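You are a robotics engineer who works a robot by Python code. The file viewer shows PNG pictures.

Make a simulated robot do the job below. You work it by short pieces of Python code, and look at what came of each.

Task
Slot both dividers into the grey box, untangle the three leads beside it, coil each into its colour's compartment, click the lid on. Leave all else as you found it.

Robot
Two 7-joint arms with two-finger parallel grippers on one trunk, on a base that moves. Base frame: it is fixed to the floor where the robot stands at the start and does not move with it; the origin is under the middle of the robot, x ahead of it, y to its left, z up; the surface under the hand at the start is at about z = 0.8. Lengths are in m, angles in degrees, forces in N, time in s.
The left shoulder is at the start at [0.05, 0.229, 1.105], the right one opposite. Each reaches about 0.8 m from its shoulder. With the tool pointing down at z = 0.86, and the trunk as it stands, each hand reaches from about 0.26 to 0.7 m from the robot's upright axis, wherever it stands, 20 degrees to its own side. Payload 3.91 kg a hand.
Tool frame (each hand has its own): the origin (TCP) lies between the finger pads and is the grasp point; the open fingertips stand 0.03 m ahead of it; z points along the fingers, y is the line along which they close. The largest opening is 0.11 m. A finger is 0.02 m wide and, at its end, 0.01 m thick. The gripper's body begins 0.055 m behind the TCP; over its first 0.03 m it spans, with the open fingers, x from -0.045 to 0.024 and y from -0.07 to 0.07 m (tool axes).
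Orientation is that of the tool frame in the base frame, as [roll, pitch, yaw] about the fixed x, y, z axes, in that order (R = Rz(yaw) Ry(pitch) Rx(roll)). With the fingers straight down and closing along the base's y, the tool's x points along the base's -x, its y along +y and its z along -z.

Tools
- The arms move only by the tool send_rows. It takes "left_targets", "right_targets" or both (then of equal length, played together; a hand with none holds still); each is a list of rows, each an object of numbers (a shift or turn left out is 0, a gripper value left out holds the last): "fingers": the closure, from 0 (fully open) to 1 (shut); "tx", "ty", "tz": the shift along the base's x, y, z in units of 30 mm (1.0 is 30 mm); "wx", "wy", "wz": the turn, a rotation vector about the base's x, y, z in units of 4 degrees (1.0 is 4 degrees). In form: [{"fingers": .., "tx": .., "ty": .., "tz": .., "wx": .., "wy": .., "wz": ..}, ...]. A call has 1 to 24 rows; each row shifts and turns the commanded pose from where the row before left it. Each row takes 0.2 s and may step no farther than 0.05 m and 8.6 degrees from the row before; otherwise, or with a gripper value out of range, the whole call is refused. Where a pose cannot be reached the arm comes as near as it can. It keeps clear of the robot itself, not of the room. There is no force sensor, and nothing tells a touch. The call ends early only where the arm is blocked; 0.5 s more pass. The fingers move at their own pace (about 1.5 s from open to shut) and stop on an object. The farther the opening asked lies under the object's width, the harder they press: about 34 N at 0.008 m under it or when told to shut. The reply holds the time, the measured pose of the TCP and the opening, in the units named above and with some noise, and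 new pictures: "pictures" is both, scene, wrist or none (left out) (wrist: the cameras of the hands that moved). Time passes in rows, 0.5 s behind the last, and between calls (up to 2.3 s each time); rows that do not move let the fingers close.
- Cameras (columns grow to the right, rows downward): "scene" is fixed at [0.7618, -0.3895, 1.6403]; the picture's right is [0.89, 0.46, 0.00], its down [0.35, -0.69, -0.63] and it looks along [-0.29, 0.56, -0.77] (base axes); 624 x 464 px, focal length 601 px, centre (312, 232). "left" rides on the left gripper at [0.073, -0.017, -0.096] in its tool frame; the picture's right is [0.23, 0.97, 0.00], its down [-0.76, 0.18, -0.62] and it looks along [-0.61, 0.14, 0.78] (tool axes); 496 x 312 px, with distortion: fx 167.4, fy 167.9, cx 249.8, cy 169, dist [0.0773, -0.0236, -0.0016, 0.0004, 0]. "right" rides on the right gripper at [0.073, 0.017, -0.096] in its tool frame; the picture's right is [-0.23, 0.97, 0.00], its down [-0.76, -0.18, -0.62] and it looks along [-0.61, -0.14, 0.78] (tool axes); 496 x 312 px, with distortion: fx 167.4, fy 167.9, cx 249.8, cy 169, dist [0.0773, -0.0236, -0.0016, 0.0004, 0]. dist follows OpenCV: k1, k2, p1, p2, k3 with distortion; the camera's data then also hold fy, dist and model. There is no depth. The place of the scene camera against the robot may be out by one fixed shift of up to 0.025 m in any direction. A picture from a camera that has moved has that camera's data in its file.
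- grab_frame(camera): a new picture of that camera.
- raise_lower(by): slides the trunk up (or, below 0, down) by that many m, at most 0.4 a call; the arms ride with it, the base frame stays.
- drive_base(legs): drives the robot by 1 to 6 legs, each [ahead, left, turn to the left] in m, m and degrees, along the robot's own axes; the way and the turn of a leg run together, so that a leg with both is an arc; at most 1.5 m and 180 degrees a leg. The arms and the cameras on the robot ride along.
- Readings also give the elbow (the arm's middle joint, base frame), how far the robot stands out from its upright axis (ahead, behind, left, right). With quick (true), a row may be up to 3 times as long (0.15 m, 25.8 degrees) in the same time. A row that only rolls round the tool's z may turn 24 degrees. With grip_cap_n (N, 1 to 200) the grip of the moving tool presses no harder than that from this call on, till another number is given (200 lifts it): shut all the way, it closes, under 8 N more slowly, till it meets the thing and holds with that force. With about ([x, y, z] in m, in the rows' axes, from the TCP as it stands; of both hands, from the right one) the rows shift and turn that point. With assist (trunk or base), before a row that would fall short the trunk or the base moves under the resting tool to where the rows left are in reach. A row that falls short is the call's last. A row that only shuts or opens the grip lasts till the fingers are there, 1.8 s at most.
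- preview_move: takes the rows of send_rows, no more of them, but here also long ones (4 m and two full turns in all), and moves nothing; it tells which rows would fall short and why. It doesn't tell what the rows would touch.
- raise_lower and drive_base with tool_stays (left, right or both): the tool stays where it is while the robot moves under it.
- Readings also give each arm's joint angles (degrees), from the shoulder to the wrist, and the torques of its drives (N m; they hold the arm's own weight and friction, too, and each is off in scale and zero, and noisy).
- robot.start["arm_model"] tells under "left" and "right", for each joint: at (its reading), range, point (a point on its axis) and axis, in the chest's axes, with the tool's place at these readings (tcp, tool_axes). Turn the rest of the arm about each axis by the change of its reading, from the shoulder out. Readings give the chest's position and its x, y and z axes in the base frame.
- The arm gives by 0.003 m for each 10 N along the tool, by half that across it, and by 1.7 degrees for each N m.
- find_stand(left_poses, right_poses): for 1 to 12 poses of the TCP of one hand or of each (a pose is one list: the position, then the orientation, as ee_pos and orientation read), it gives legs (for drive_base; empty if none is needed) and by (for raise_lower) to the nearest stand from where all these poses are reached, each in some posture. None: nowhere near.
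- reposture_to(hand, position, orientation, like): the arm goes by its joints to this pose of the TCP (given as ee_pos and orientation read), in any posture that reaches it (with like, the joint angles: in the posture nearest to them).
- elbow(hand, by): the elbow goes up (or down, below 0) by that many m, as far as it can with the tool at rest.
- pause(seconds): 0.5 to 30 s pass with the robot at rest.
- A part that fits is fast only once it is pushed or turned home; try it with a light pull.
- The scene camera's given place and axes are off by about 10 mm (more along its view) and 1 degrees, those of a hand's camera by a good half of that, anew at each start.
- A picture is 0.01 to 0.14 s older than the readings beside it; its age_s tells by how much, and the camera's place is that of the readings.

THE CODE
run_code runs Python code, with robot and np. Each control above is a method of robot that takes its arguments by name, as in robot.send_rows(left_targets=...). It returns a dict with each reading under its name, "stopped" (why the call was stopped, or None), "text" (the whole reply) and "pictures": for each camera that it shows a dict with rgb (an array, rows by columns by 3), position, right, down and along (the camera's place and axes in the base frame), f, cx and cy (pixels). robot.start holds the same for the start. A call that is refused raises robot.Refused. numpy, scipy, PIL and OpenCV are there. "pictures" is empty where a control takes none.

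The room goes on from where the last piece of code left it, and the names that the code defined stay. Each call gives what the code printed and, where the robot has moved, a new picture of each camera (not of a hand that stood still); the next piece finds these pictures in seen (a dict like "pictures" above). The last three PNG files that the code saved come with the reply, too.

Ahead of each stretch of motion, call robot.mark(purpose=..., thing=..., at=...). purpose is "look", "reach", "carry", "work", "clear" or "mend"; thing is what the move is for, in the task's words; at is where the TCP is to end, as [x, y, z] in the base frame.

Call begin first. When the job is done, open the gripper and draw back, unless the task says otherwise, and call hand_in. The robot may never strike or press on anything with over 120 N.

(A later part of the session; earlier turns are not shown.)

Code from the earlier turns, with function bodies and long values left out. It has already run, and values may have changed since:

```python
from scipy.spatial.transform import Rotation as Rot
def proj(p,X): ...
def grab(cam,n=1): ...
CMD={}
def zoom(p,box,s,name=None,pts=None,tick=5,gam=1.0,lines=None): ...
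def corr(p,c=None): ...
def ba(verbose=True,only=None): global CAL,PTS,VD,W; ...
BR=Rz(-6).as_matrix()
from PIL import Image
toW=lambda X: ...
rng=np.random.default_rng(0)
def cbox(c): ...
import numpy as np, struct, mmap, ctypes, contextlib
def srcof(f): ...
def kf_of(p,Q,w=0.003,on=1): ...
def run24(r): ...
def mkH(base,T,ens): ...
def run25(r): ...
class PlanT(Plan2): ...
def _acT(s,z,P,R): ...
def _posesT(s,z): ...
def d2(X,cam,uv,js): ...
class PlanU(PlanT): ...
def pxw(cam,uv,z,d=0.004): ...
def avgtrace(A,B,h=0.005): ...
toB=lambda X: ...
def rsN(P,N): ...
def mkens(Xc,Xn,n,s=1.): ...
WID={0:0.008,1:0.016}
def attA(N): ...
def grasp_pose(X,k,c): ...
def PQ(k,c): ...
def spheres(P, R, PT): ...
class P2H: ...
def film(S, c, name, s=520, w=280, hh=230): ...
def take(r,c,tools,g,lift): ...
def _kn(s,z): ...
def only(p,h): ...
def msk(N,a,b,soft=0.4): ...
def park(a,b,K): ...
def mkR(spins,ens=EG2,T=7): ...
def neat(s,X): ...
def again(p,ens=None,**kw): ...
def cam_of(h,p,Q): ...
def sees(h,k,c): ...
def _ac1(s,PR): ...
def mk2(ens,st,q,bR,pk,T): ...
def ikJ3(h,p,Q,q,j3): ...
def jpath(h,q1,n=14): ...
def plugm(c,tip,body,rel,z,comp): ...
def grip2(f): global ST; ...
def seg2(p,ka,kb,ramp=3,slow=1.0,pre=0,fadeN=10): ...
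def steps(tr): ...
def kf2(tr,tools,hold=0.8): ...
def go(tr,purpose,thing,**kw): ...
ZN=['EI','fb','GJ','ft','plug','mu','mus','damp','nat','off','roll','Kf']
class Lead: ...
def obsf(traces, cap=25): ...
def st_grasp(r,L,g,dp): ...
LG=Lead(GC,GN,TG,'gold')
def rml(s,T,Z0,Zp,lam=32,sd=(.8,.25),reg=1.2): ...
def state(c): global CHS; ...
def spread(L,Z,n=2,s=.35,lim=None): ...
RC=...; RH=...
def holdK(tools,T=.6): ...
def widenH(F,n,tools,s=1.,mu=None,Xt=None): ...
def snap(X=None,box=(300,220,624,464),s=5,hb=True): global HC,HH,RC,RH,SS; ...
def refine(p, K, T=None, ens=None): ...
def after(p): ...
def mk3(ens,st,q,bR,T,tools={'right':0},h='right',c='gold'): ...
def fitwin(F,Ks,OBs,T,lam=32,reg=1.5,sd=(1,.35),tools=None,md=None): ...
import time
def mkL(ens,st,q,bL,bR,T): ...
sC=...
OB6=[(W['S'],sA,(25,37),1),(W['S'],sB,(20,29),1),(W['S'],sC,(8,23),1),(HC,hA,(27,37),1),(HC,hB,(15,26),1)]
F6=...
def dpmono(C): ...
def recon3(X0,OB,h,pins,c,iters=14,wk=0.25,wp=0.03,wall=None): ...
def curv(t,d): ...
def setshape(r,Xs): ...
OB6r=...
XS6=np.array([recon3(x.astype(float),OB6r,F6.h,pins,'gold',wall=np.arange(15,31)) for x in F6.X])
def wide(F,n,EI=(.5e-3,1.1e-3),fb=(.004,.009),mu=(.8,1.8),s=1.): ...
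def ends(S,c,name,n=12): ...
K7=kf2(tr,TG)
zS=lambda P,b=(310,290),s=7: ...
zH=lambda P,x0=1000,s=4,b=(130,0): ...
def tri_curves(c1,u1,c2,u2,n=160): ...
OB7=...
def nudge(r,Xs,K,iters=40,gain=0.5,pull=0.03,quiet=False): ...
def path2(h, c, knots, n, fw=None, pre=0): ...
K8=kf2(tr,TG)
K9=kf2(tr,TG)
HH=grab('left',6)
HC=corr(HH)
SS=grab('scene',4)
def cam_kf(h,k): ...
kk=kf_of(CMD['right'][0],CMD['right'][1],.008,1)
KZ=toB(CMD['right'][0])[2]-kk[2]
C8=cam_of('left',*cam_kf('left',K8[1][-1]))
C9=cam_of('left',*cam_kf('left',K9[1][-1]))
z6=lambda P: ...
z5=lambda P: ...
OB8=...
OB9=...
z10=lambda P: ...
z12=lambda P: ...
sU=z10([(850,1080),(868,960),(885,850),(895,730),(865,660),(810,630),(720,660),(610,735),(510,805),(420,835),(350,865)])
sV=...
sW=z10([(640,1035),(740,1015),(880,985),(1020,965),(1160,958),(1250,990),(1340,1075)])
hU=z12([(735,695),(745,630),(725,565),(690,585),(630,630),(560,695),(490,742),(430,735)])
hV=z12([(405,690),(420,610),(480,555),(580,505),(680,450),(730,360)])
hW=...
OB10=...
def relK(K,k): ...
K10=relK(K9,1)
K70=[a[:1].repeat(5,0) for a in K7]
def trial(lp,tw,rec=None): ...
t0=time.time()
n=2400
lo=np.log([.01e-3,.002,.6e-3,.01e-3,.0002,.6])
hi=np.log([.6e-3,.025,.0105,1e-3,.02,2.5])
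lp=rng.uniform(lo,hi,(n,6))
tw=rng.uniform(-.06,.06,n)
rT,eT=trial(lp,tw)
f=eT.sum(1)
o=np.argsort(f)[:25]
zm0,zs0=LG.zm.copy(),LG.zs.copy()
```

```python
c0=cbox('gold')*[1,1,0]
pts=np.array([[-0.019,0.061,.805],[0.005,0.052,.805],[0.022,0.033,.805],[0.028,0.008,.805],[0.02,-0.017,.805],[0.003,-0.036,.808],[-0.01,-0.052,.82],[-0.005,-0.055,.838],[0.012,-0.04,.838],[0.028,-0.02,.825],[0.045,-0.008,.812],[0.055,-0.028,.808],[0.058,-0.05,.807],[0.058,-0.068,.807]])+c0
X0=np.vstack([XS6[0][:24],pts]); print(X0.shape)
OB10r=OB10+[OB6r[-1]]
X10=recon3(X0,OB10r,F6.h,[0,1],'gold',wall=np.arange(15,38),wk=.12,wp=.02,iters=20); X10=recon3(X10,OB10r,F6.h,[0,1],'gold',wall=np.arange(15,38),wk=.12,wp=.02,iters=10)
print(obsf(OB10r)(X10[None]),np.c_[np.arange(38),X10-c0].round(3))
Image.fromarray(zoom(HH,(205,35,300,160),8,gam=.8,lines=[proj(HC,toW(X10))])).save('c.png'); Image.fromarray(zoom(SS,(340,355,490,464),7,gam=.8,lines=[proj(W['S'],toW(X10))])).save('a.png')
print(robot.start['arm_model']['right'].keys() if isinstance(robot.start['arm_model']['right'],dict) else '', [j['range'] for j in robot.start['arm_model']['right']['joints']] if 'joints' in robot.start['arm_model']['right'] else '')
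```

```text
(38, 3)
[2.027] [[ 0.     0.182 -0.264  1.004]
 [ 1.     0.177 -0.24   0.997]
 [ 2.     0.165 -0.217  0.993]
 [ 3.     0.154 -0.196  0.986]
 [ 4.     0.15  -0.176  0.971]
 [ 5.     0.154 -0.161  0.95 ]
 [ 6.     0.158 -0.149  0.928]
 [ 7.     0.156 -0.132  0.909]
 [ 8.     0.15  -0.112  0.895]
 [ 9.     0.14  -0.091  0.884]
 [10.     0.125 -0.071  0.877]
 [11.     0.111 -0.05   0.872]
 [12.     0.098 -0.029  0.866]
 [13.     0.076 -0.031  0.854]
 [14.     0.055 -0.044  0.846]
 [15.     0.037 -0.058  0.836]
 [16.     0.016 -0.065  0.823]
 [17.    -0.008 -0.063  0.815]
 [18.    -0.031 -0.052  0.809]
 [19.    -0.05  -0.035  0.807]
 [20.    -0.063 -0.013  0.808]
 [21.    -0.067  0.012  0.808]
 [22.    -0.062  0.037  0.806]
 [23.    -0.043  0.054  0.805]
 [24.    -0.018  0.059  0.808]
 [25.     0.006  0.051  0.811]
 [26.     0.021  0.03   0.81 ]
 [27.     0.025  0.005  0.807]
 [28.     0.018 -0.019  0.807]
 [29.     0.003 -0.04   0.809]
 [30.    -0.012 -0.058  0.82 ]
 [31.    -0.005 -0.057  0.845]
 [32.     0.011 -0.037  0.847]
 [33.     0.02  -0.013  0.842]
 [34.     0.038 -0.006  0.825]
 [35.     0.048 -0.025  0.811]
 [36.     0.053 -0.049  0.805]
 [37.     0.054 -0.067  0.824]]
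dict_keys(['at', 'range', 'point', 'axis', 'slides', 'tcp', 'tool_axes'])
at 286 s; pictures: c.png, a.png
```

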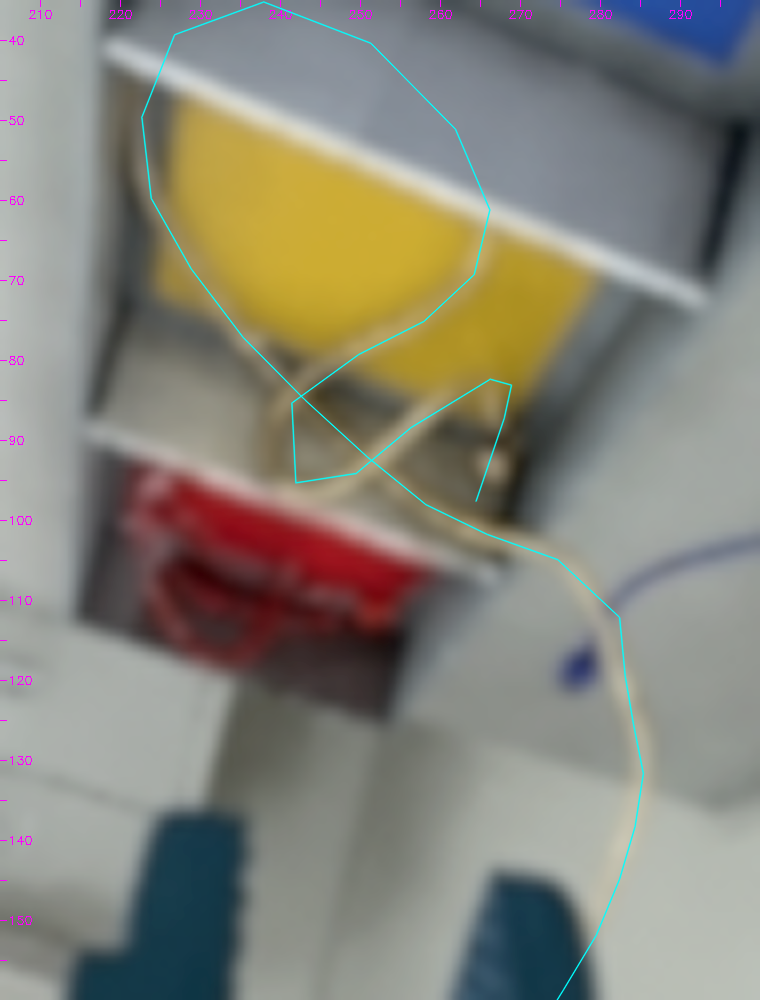

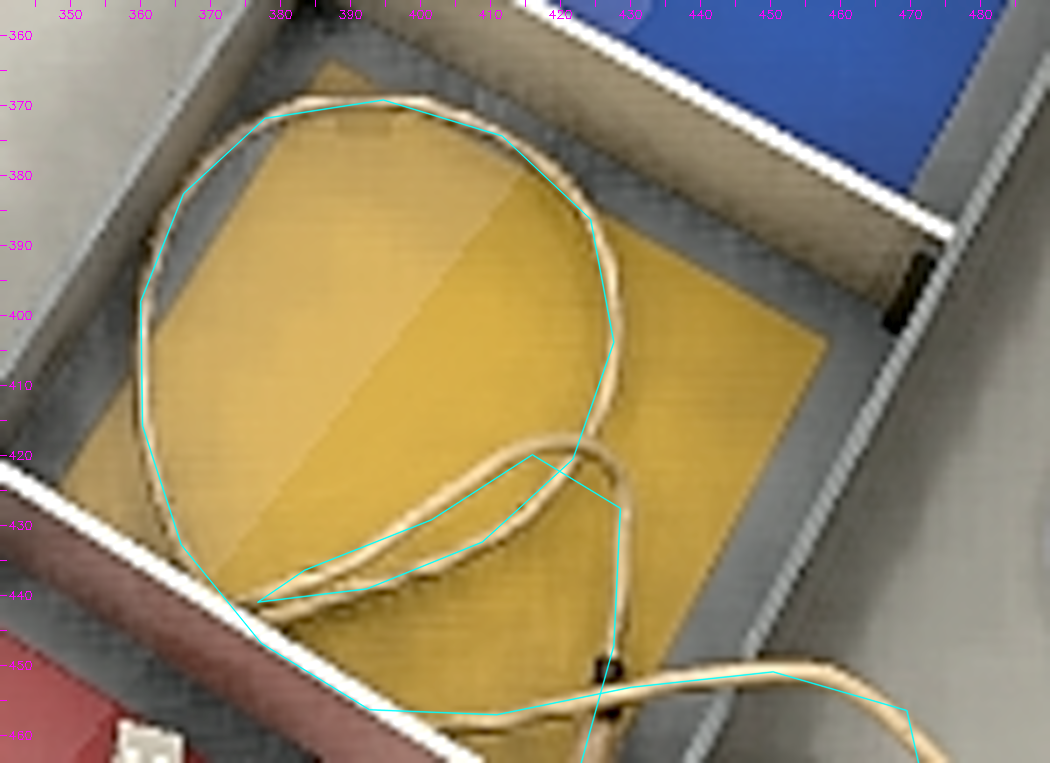

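```python
print(np.array(robot.start['arm_model']['right']['range']))
FAM={'limp':[.08e-3,.005,.007,.1e-3,.003],'yield':[.2e-3,.017,.0012,.15e-3,.01],'red':[.3e-3,.011,.0105,.6e-3,.012],'stiff':[.85e-3,.004,.0105,.3e-3,.01]}
def mixpar(F,fams,s=1.):
    n=len(fams); r=F.pick(np.arange(n)%len(F.S)); par=r.par.copy(); par[:,:5]=np.array([FAM[f] for f in fams])*np.exp(s*np.array([.3,.2,.15,.6,.5])*rng.standard_normal((n,5))); par[:,2]=np.minimum(par[:,2],.0105); par[:,8]=rng.uniform(.9,1.7,n); r.setpar(par); r.n('off')[:,-2:]=0.2; return r
TR1={'right':0}
X10[37]=X10[36]+(X10[36]-X10[35])*.75; X10[37,2]=.806; X10[33:,1]+=np.linspace(0,.004,5)
fams=(['yield','limp','yield','red','stiff','yield'])*6
B0=mixpar(F6,fams); B0.free(1); setshape(B0,X10)
O=curv(B0.n('t')[:,:37].astype(float),B0.n('d')[:,:37].astype(float)); B0.n('O0')[:,:36]=O; B0.n('Oi')[:,22:36]=O[:,22:]; B0.n('Oi')[:,:36,2]=O[...,2]+.02*rng.standard_normal((len(fams),1))
E11=nudge(B0,X10,TR1,iters=30,gain=.4); print(E11.drift.round(1))
ok_=E11.drift<6; fam11=np.array(fams)[ok_]; E11=E11.pick(np.nonzero(ok_)[0]); print(len(fam11))
st,q=state('gold'); print(st,q)
def mk4(ens,st,q,bR,T):
    p=mk3(ens,st,q,bR,T); p.mask=msk(37,0,24); p.wr=(0,20); p.wmin=1.1; p.wt=.4; p.tmin=1.0; p.wtop=8; p.ztop=.842; p.wneat=2.5; p.wn=.15; p.wi=.4; return p
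inits=[[[0.07,-0.12,1.10,-50,65,10],[0.03,0.03,1.08,-10,60,15],[-0.05,0.05,0.98,-20,45,15],[-0.06,-0.01,0.90,-55,20,10],[-0.025,-0.03,0.852,-65,10,8]],
       [[0.05,-0.16,1.09,-60,60,10],[0.0,0.0,1.09,-20,55,20],[-0.08,0.04,1.0,0,40,20],[-0.05,-0.03,0.91,0,20,15],[0.0,-0.03,0.852,0,15,15]],
       [[-0.017,-0.269,1.075,-9,67,31],[-0.113,-0.131,1.045,52,55,43],[-0.061,0.075,0.997,55,25,35],[-0.03,0.04,0.92,35,22,25],[0.007,-0.016,0.852,10,21,17]]]
R4=[]
for b in inits:
    p=mk4(E11,st,q,b,7); p.opt(70,lam=48,sub=2,sd=(1.2,.5)); R4.append(p)
film(np.stack([c.S[:,0,0] for c in R4]+[c.S[:,0,1] for c in R4[:1]],1),'gold','a.png')
```

```text
[[ -66.  170.]
 [ -23.  147.]
 [-147.  147.]
 [   2.  144.]
 [-164.  164.]
 [-115.  115.]
 [-172.  172.]]
drift mm [16.4  8.8 26.8  6.1  6.4  6.8  5.6  5.5 32.4  4.3  7.   5.2  8.4  4.9 16.8  7.5] dOi [0.13 0.13 0.16 0.15 0.24 0.14 0.13 0.17]
[16.4  8.8 26.8  6.1  6.4  6.8  5.6  5.5 32.4  4.3  7.   5.2  8.4  4.9 16.8  7.5  9.7  5.7 16.1  7.9 12.  12.9  5.8 11.1  7.4  5.3 29.3  2.9  6.6  5.8  6.3  7.2 25.4 10.2 12.  13.5]
10
{'left': array([  0.  ,   0.22,   1.06, -90.  ,   0.  , -45.  ]), 'right': array([  0.151,  -0.253,   1.013, -73.536,  65.492,   4.622])} {'left': array([ 74. ,  52.4, -79.9,  72.4, 126. , -72.4, -73.9]), 'right': array([ 46.4,  33.3, -53. ,  77.8,   7.4, -37.2, 124.1])}
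it 44 med 6.45 -> 2.84
f 1.83 arm 0.23 out [1 0 0 0 0 0 0 0 1 0] wind [1.2 1.4 1.3 1.2 1.3 1.2 1.3 1.4 1.1 0.7] turn [1.1 1.2 0.2 1.1 1.1 1.  1.2 1.3 0.2 0.1]
right E 0.0002 cl 0.002 qend [ 66.   0. -92.  43.  70. -65.  15.]
[[  0.151  -0.253   1.013 -74.     65.      5.   ]
 [  0.046  -0.09    1.045 -50.     67.     22.   ]
 [ -0.014  -0.048   1.045 -13.     47.     34.   ]
 [ -0.069   0.13    0.972  -5.     40.     49.   ]
 [ -0.126   0.007   0.92    5.     20.     28.   ]
 [  0.03   -0.04    0.86   27.      7.      1.   ]]
gap 0.054
it 31 med 5.81 -> 2.84
f 2.46 arm 0.21 out [4 0 0 0 0 7 0 0 1 4] wind [1.3 1.5 1.1 1.3 1.3 0.3 1.3 1.5 1.1 0.4] turn [1.2 1.3 0.3 1.1 1.3 0.2 1.2 1.4 0.3 0.1]
right E 0.0001 cl 0.004 qend [ 64.   7. -94.  54.  69. -50. -10.]
[[  0.151  -0.253   1.013 -74.     65.      5.   ]
 [  0.048  -0.214   1.099 -36.     54.      4.   ]
 [ -0.044   0.035   1.026  -4.     43.     24.   ]
 [ -0.136   0.092   0.942  -1.     27.     23.   ]
 [ -0.086  -0.031   0.908  29.     14.     25.   ]
 [  0.028  -0.03    0.847  57.     14.     13.   ]]
gap 0.085
it 31 med 7.42 -> 3.34
f 1.98 arm 0.47 out [ 2  0  0  3  0  0  0  0  0 10] wind [1.3 1.3 0.9 1.2 1.4 1.4 1.5 1.4 0.9 1.4] turn [1.1 1.4 0.3 1.1 1.3 1.2 1.3 1.3 0.2 1.1]
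right E 0.0002 cl 0.008 qend [ 65.   2. -96.  51.  64. -54.  13.]
[[  0.151  -0.253   1.013 -74.     65.      5.   ]
 [ -0.025  -0.232   0.998 -20.     83.     26.   ]
 [ -0.128  -0.142   1.017  15.     52.     38.   ]
 [ -0.073   0.162   0.975  21.     21.     51.   ]
 [ -0.067   0.001   0.913   8.     11.     28.   ]
 [  0.03   -0.013   0.849  38.     16.      7.   ]]
gap 0.041
at 286 s; pictures: a.png
```

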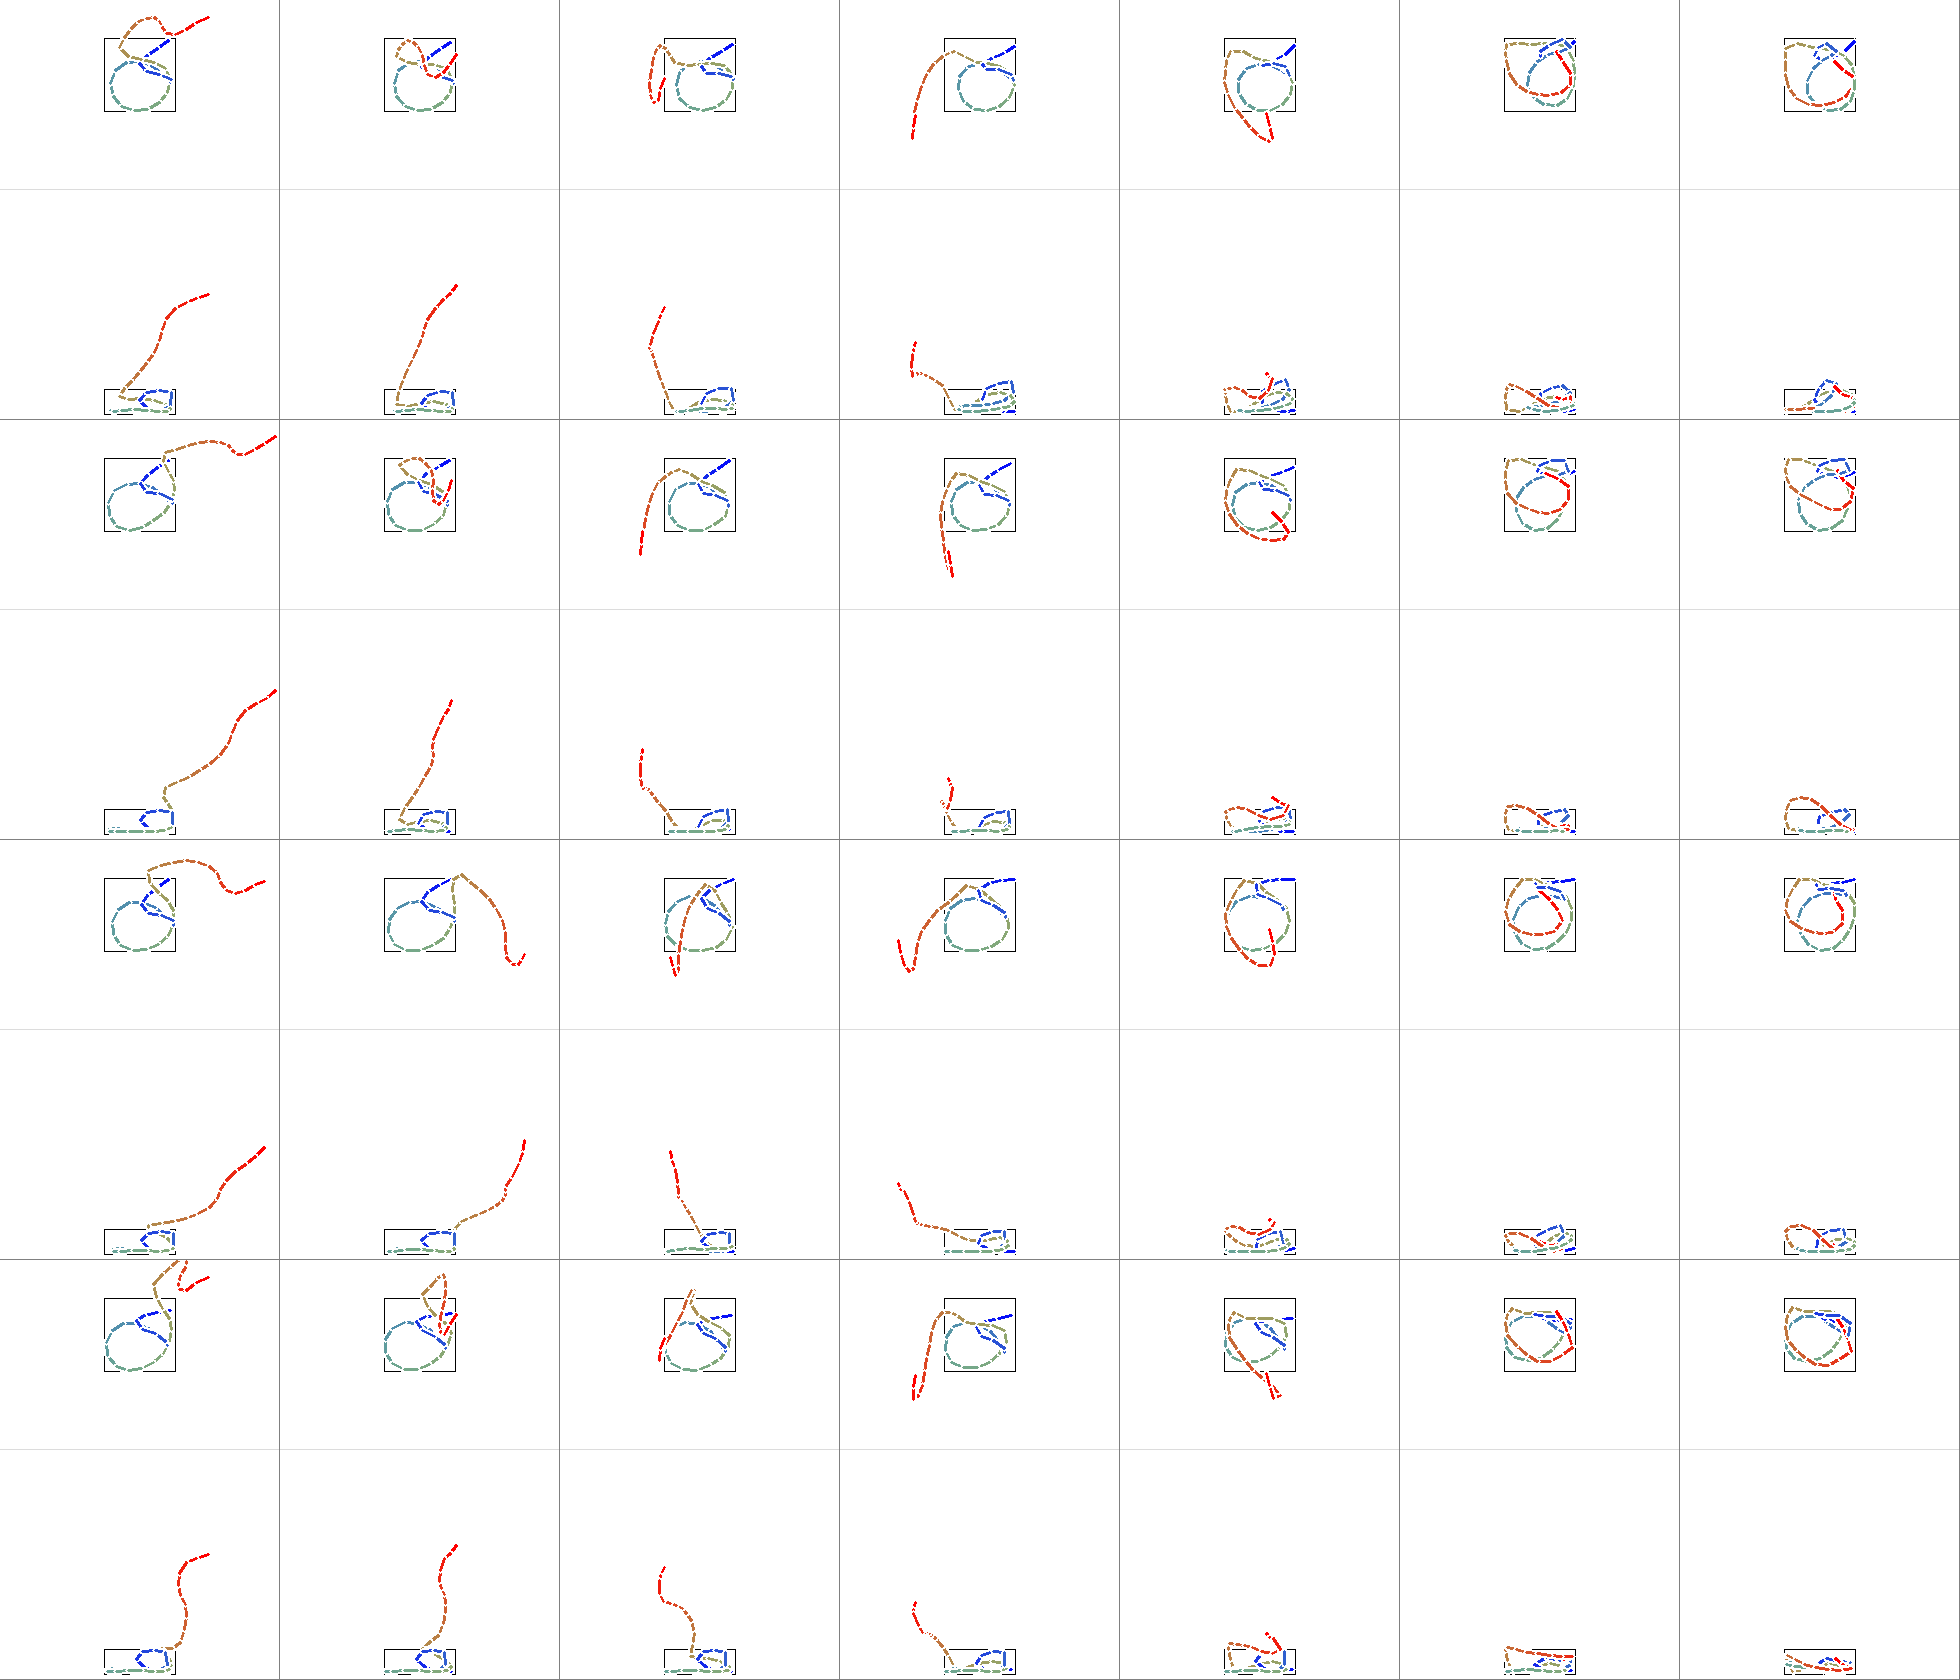

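```python
fams=(['yield','limp','yield','red','stiff','yield'])*14
B0=mixpar(F6,fams); B0.free(1); setshape(B0,X10)
O=curv(B0.n('t')[:,:37].astype(float),B0.n('d')[:,:37].astype(float)); B0.n('O0')[:,:36]=O; B0.n('Oi')[:,22:36]=O[:,22:]; B0.n('Oi')[:,:36,2]=O[...,2]+.02*rng.standard_normal((len(fams),1))
E11=nudge(B0,X10,TR1,iters=30,gain=.4,quiet=True); d=np.linalg.norm(E11.X-X10,axis=-1)*1e3; sc=d[:,:25].mean(1)+.3*d[:,25:].mean(1); fams=np.array(fams)
ix=np.concatenate([np.nonzero(fams==f)[0][np.argsort(sc[fams==f])[:k]] for f,k in (('yield',12),('limp',4),('red',4),('stiff',4))]); print(sc[ix].round(1)); E11=E11.pick(ix); fam11=fams[ix]
R5=again(R4[0],E11); R5.opt(110,lam=48,sub=4,sd=(.8,.35))
film(R5.S[:,0,[0,1,12,20]],'gold','a.png'); ends(R5.S[-1,0],'gold','b.png',24)
```

```text
[4.6 5.  5.3 5.6 5.7 5.7 6.  6.1 6.2 6.2 6.3 6.6 4.8 5.4 5.7 6.1 4.8 5.1 5.2 5.3 5.7 6.  6.8 6.8]
it 32 med 3.14 -> 2.02
f 1.63 arm 0.21 out [4 2 4 2 0 2 8 3 0 0 0 0 0 0 0 0 1 4 1 0 9 0 0 2] wind [1.2 1.2 1.3 1.3 1.3 1.2 1.3 1.2 1.3 1.4 1.3 1.4] turn [1.1 1.1 1.1 1.1 1.2 1.2 1.  1.1 1.2 1.3 1.1 1.2]
right E 0.0001 cl 0.002 qend [ 61.   5. -93.  58.  46. -59.  27.]
[[  0.151  -0.253   1.013 -74.     65.      5.   ]
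 [  0.066  -0.134   1.059 -46.     79.     16.   ]
 [ -0.036   0.039   1.042  -8.     47.     31.   ]
 [ -0.057   0.161   0.961  21.     35.     43.   ]
 [ -0.14    0.032   0.937  15.     20.     13.   ]
 [  0.024  -0.028   0.845  34.     23.      2.   ]]
gap 0.029
at 286 s; pictures: a.png, b.png
```

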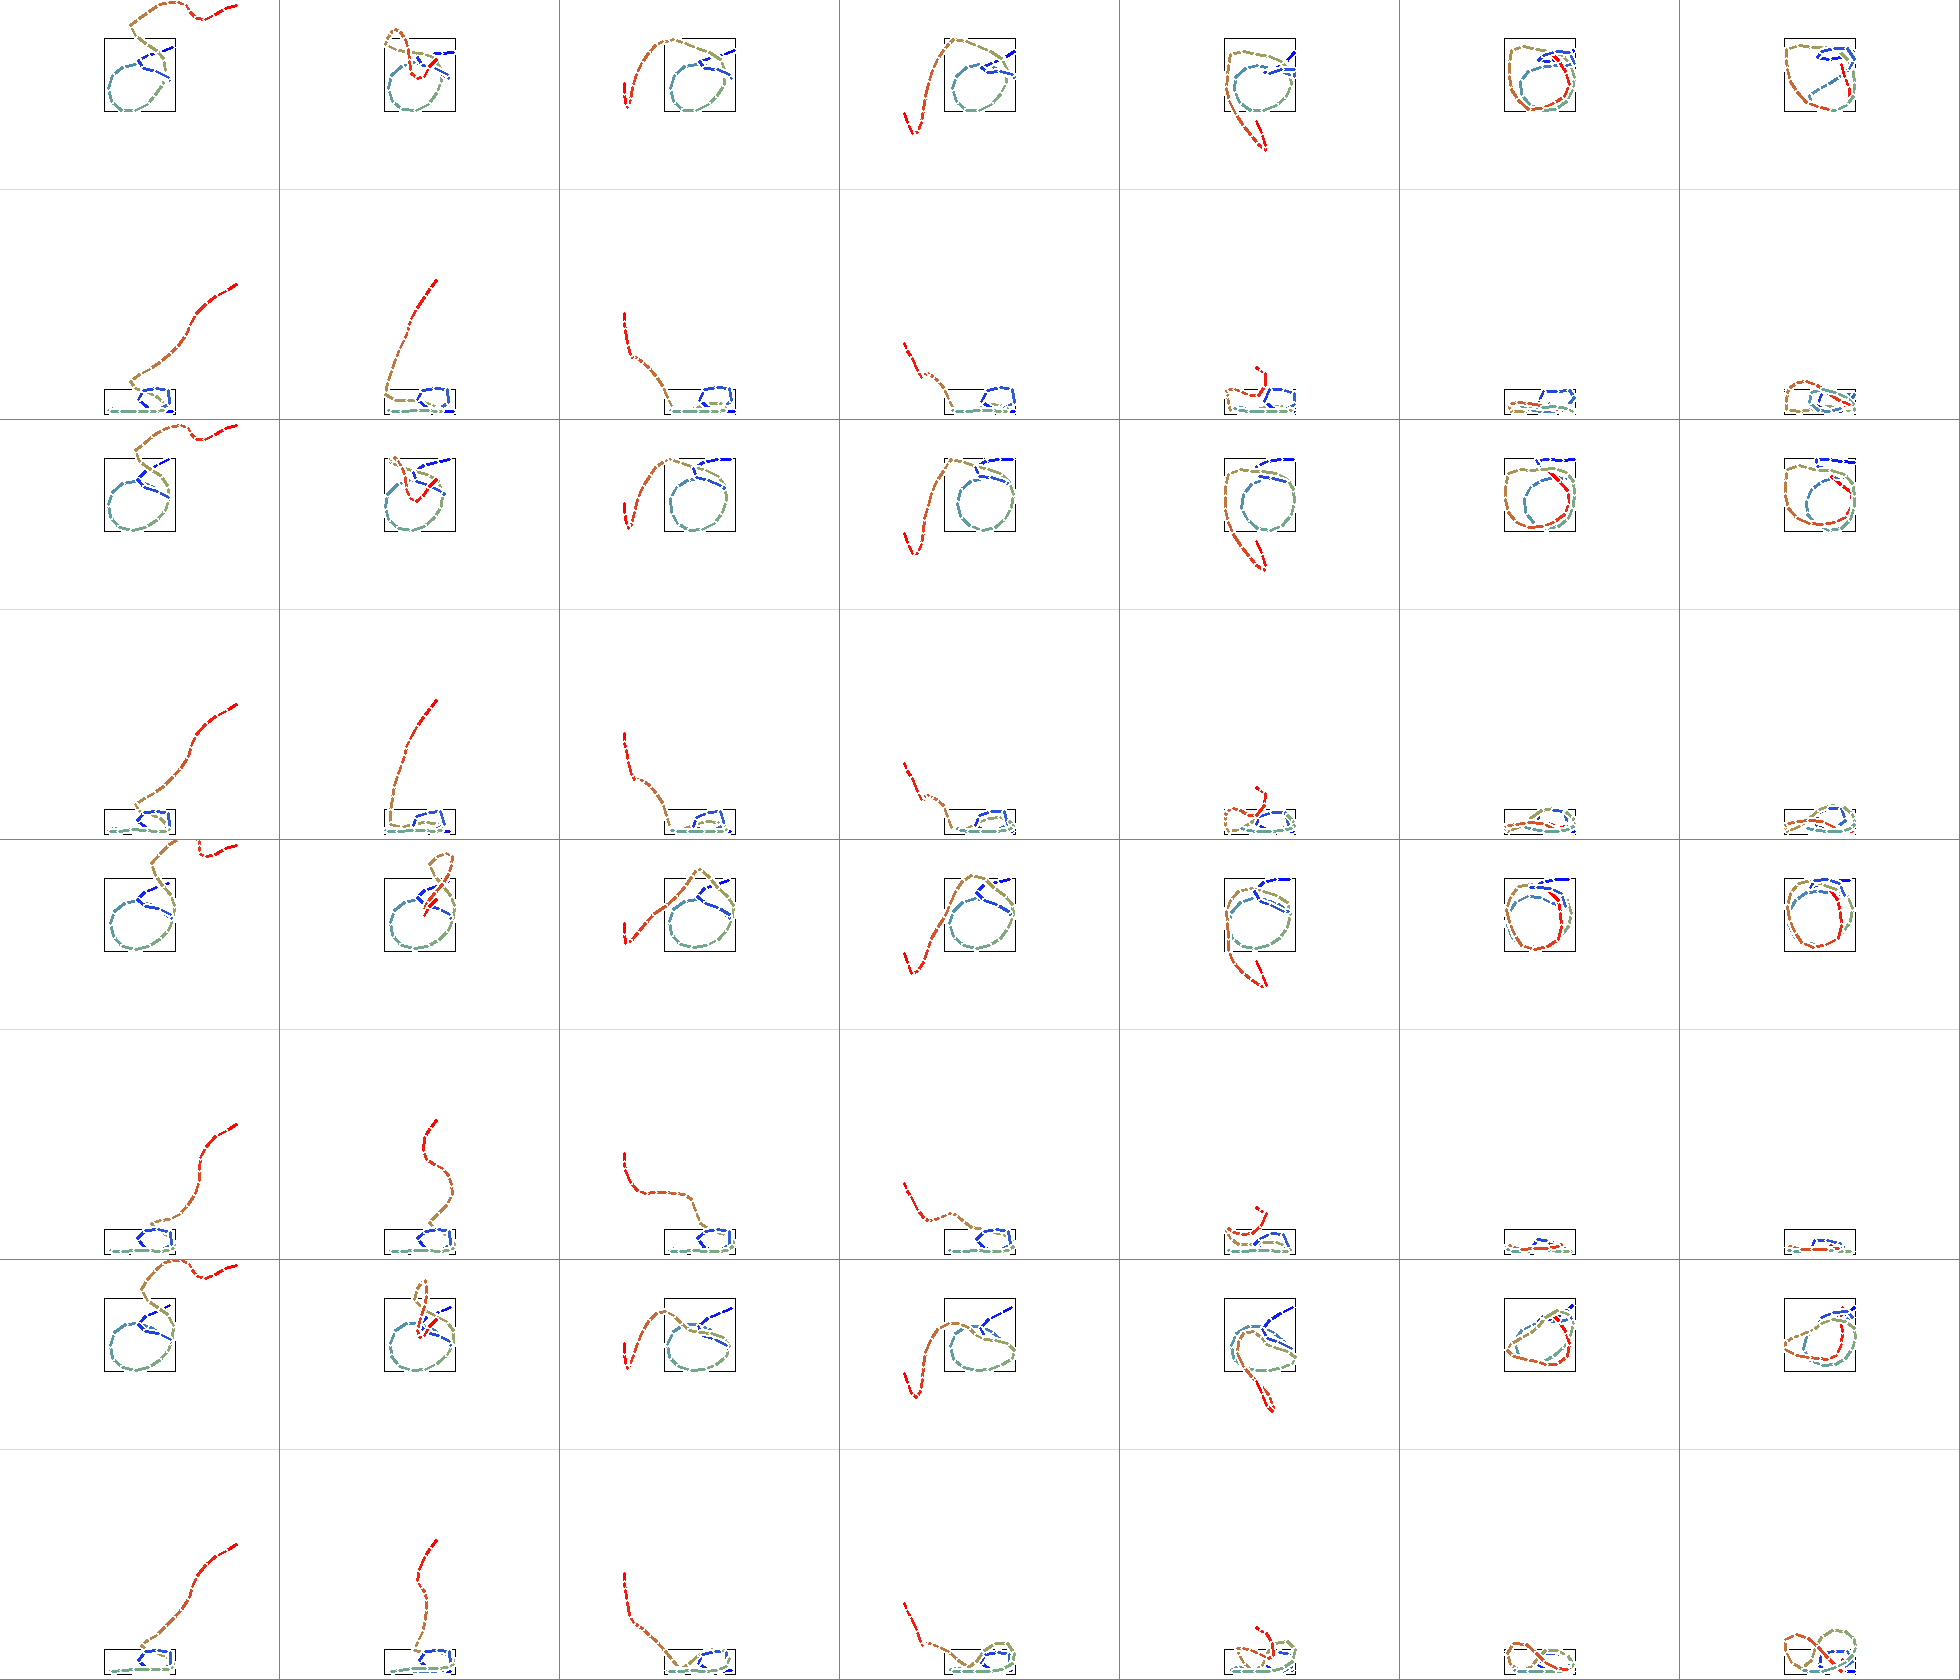

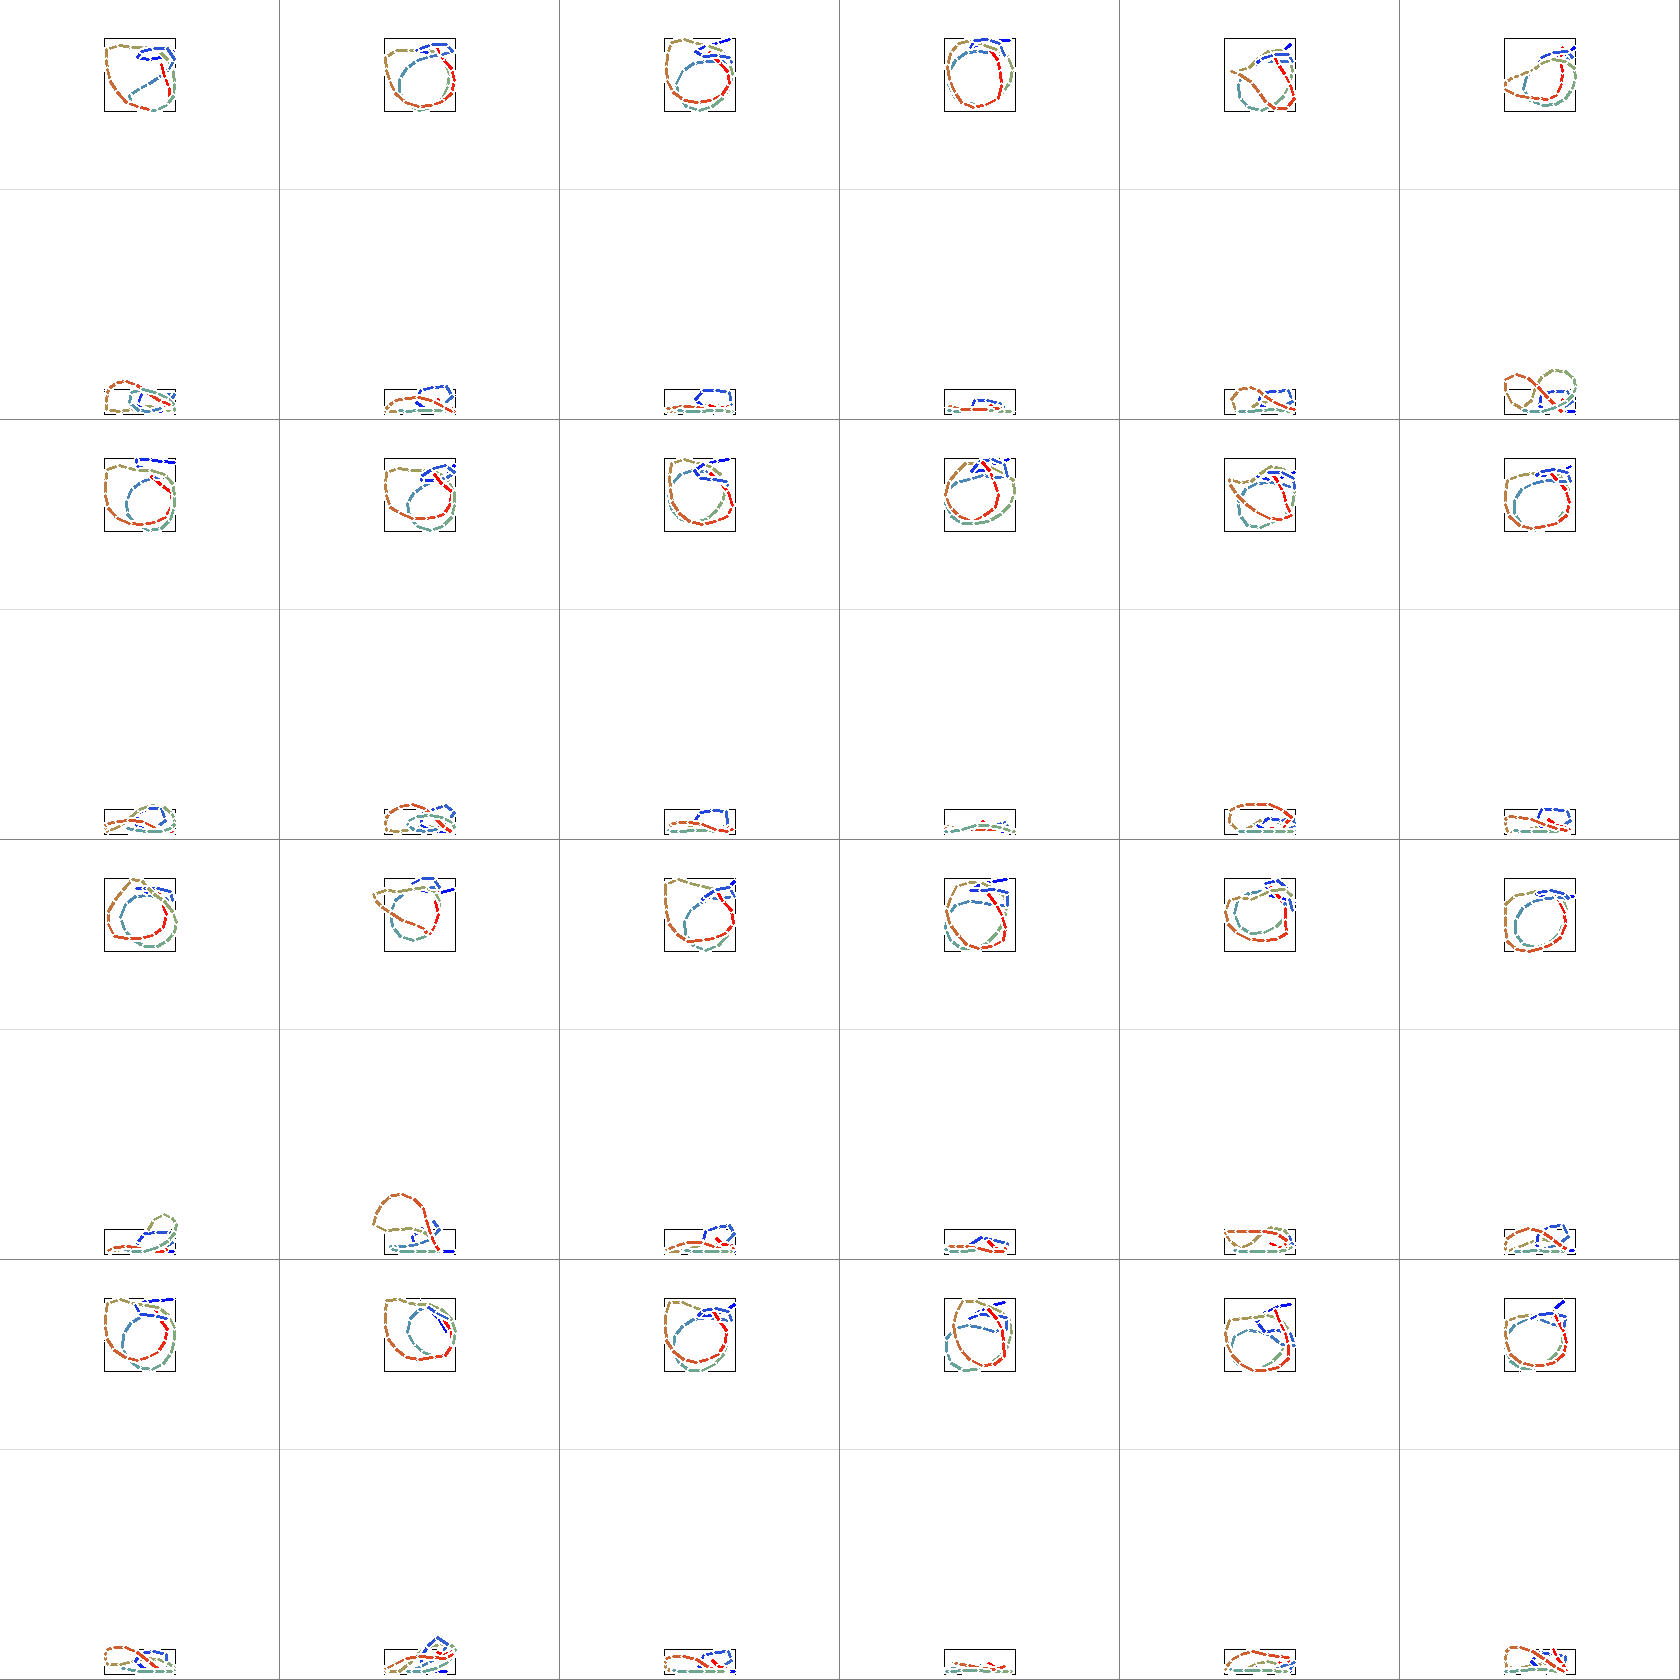

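```python
def both(X=None,sb=(310,290,510,464),ss=6,lb=(190,10,330,170),ls=7,rb=(100,0,400,200),rs=4):
    global SS,HH,HC,RH,RC
    SS=grab('scene',3); HH=grab('left',4); HC=corr(HH); RH=grab('right',3); RC=corr(RH)
    Image.fromarray(zoom(SS,sb,ss,gam=.8)).save('a.png'); L=lambda c:None if X is None else [proj(c,toW(x)) for x in X]
    Image.fromarray(np.hstack([zoom(HH,lb,ls,gam=.8),zoom(HH,lb,ls,gam=.8,lines=L(HC))])).save('b.png'); Image.fromarray(zoom(RH,rb,rs,gam=.8)).save('c.png')
tr=seg2(R5,0,52); K11=kf2(tr,TR1); ok=go(tr,'carry','gold lead: coil its small-plug end into the gold compartment'); print(ok)
E12=E11.pick(range(24)); E12.run(*K11); both(E12.X[[0,1,2,12,13,16,20,21]])
```

```text
15 rows: every row is in reach
{'right': (np.float64(0.032), np.float64(6.8), 15)}
t 289.2 stopped None
right [0.7051, -0.0376, 1.0537] [133.7, 42.8, 144.0] open 0.0082 err mm [ 1.  -1.   0.3] deg [ 0.1  0.1 -0.2]
   J [50.3, 22.5, -70.6, 108.6, 9.2, -63.3, 93.3] T [10.48, -2.55, 7.31, 3.32, -1.25, 0.97, 0.15] elb [0.4347, -0.3685, 1.0987]
True
at 289 s; pictures: scene, right, a.png, b.png, c.png
```

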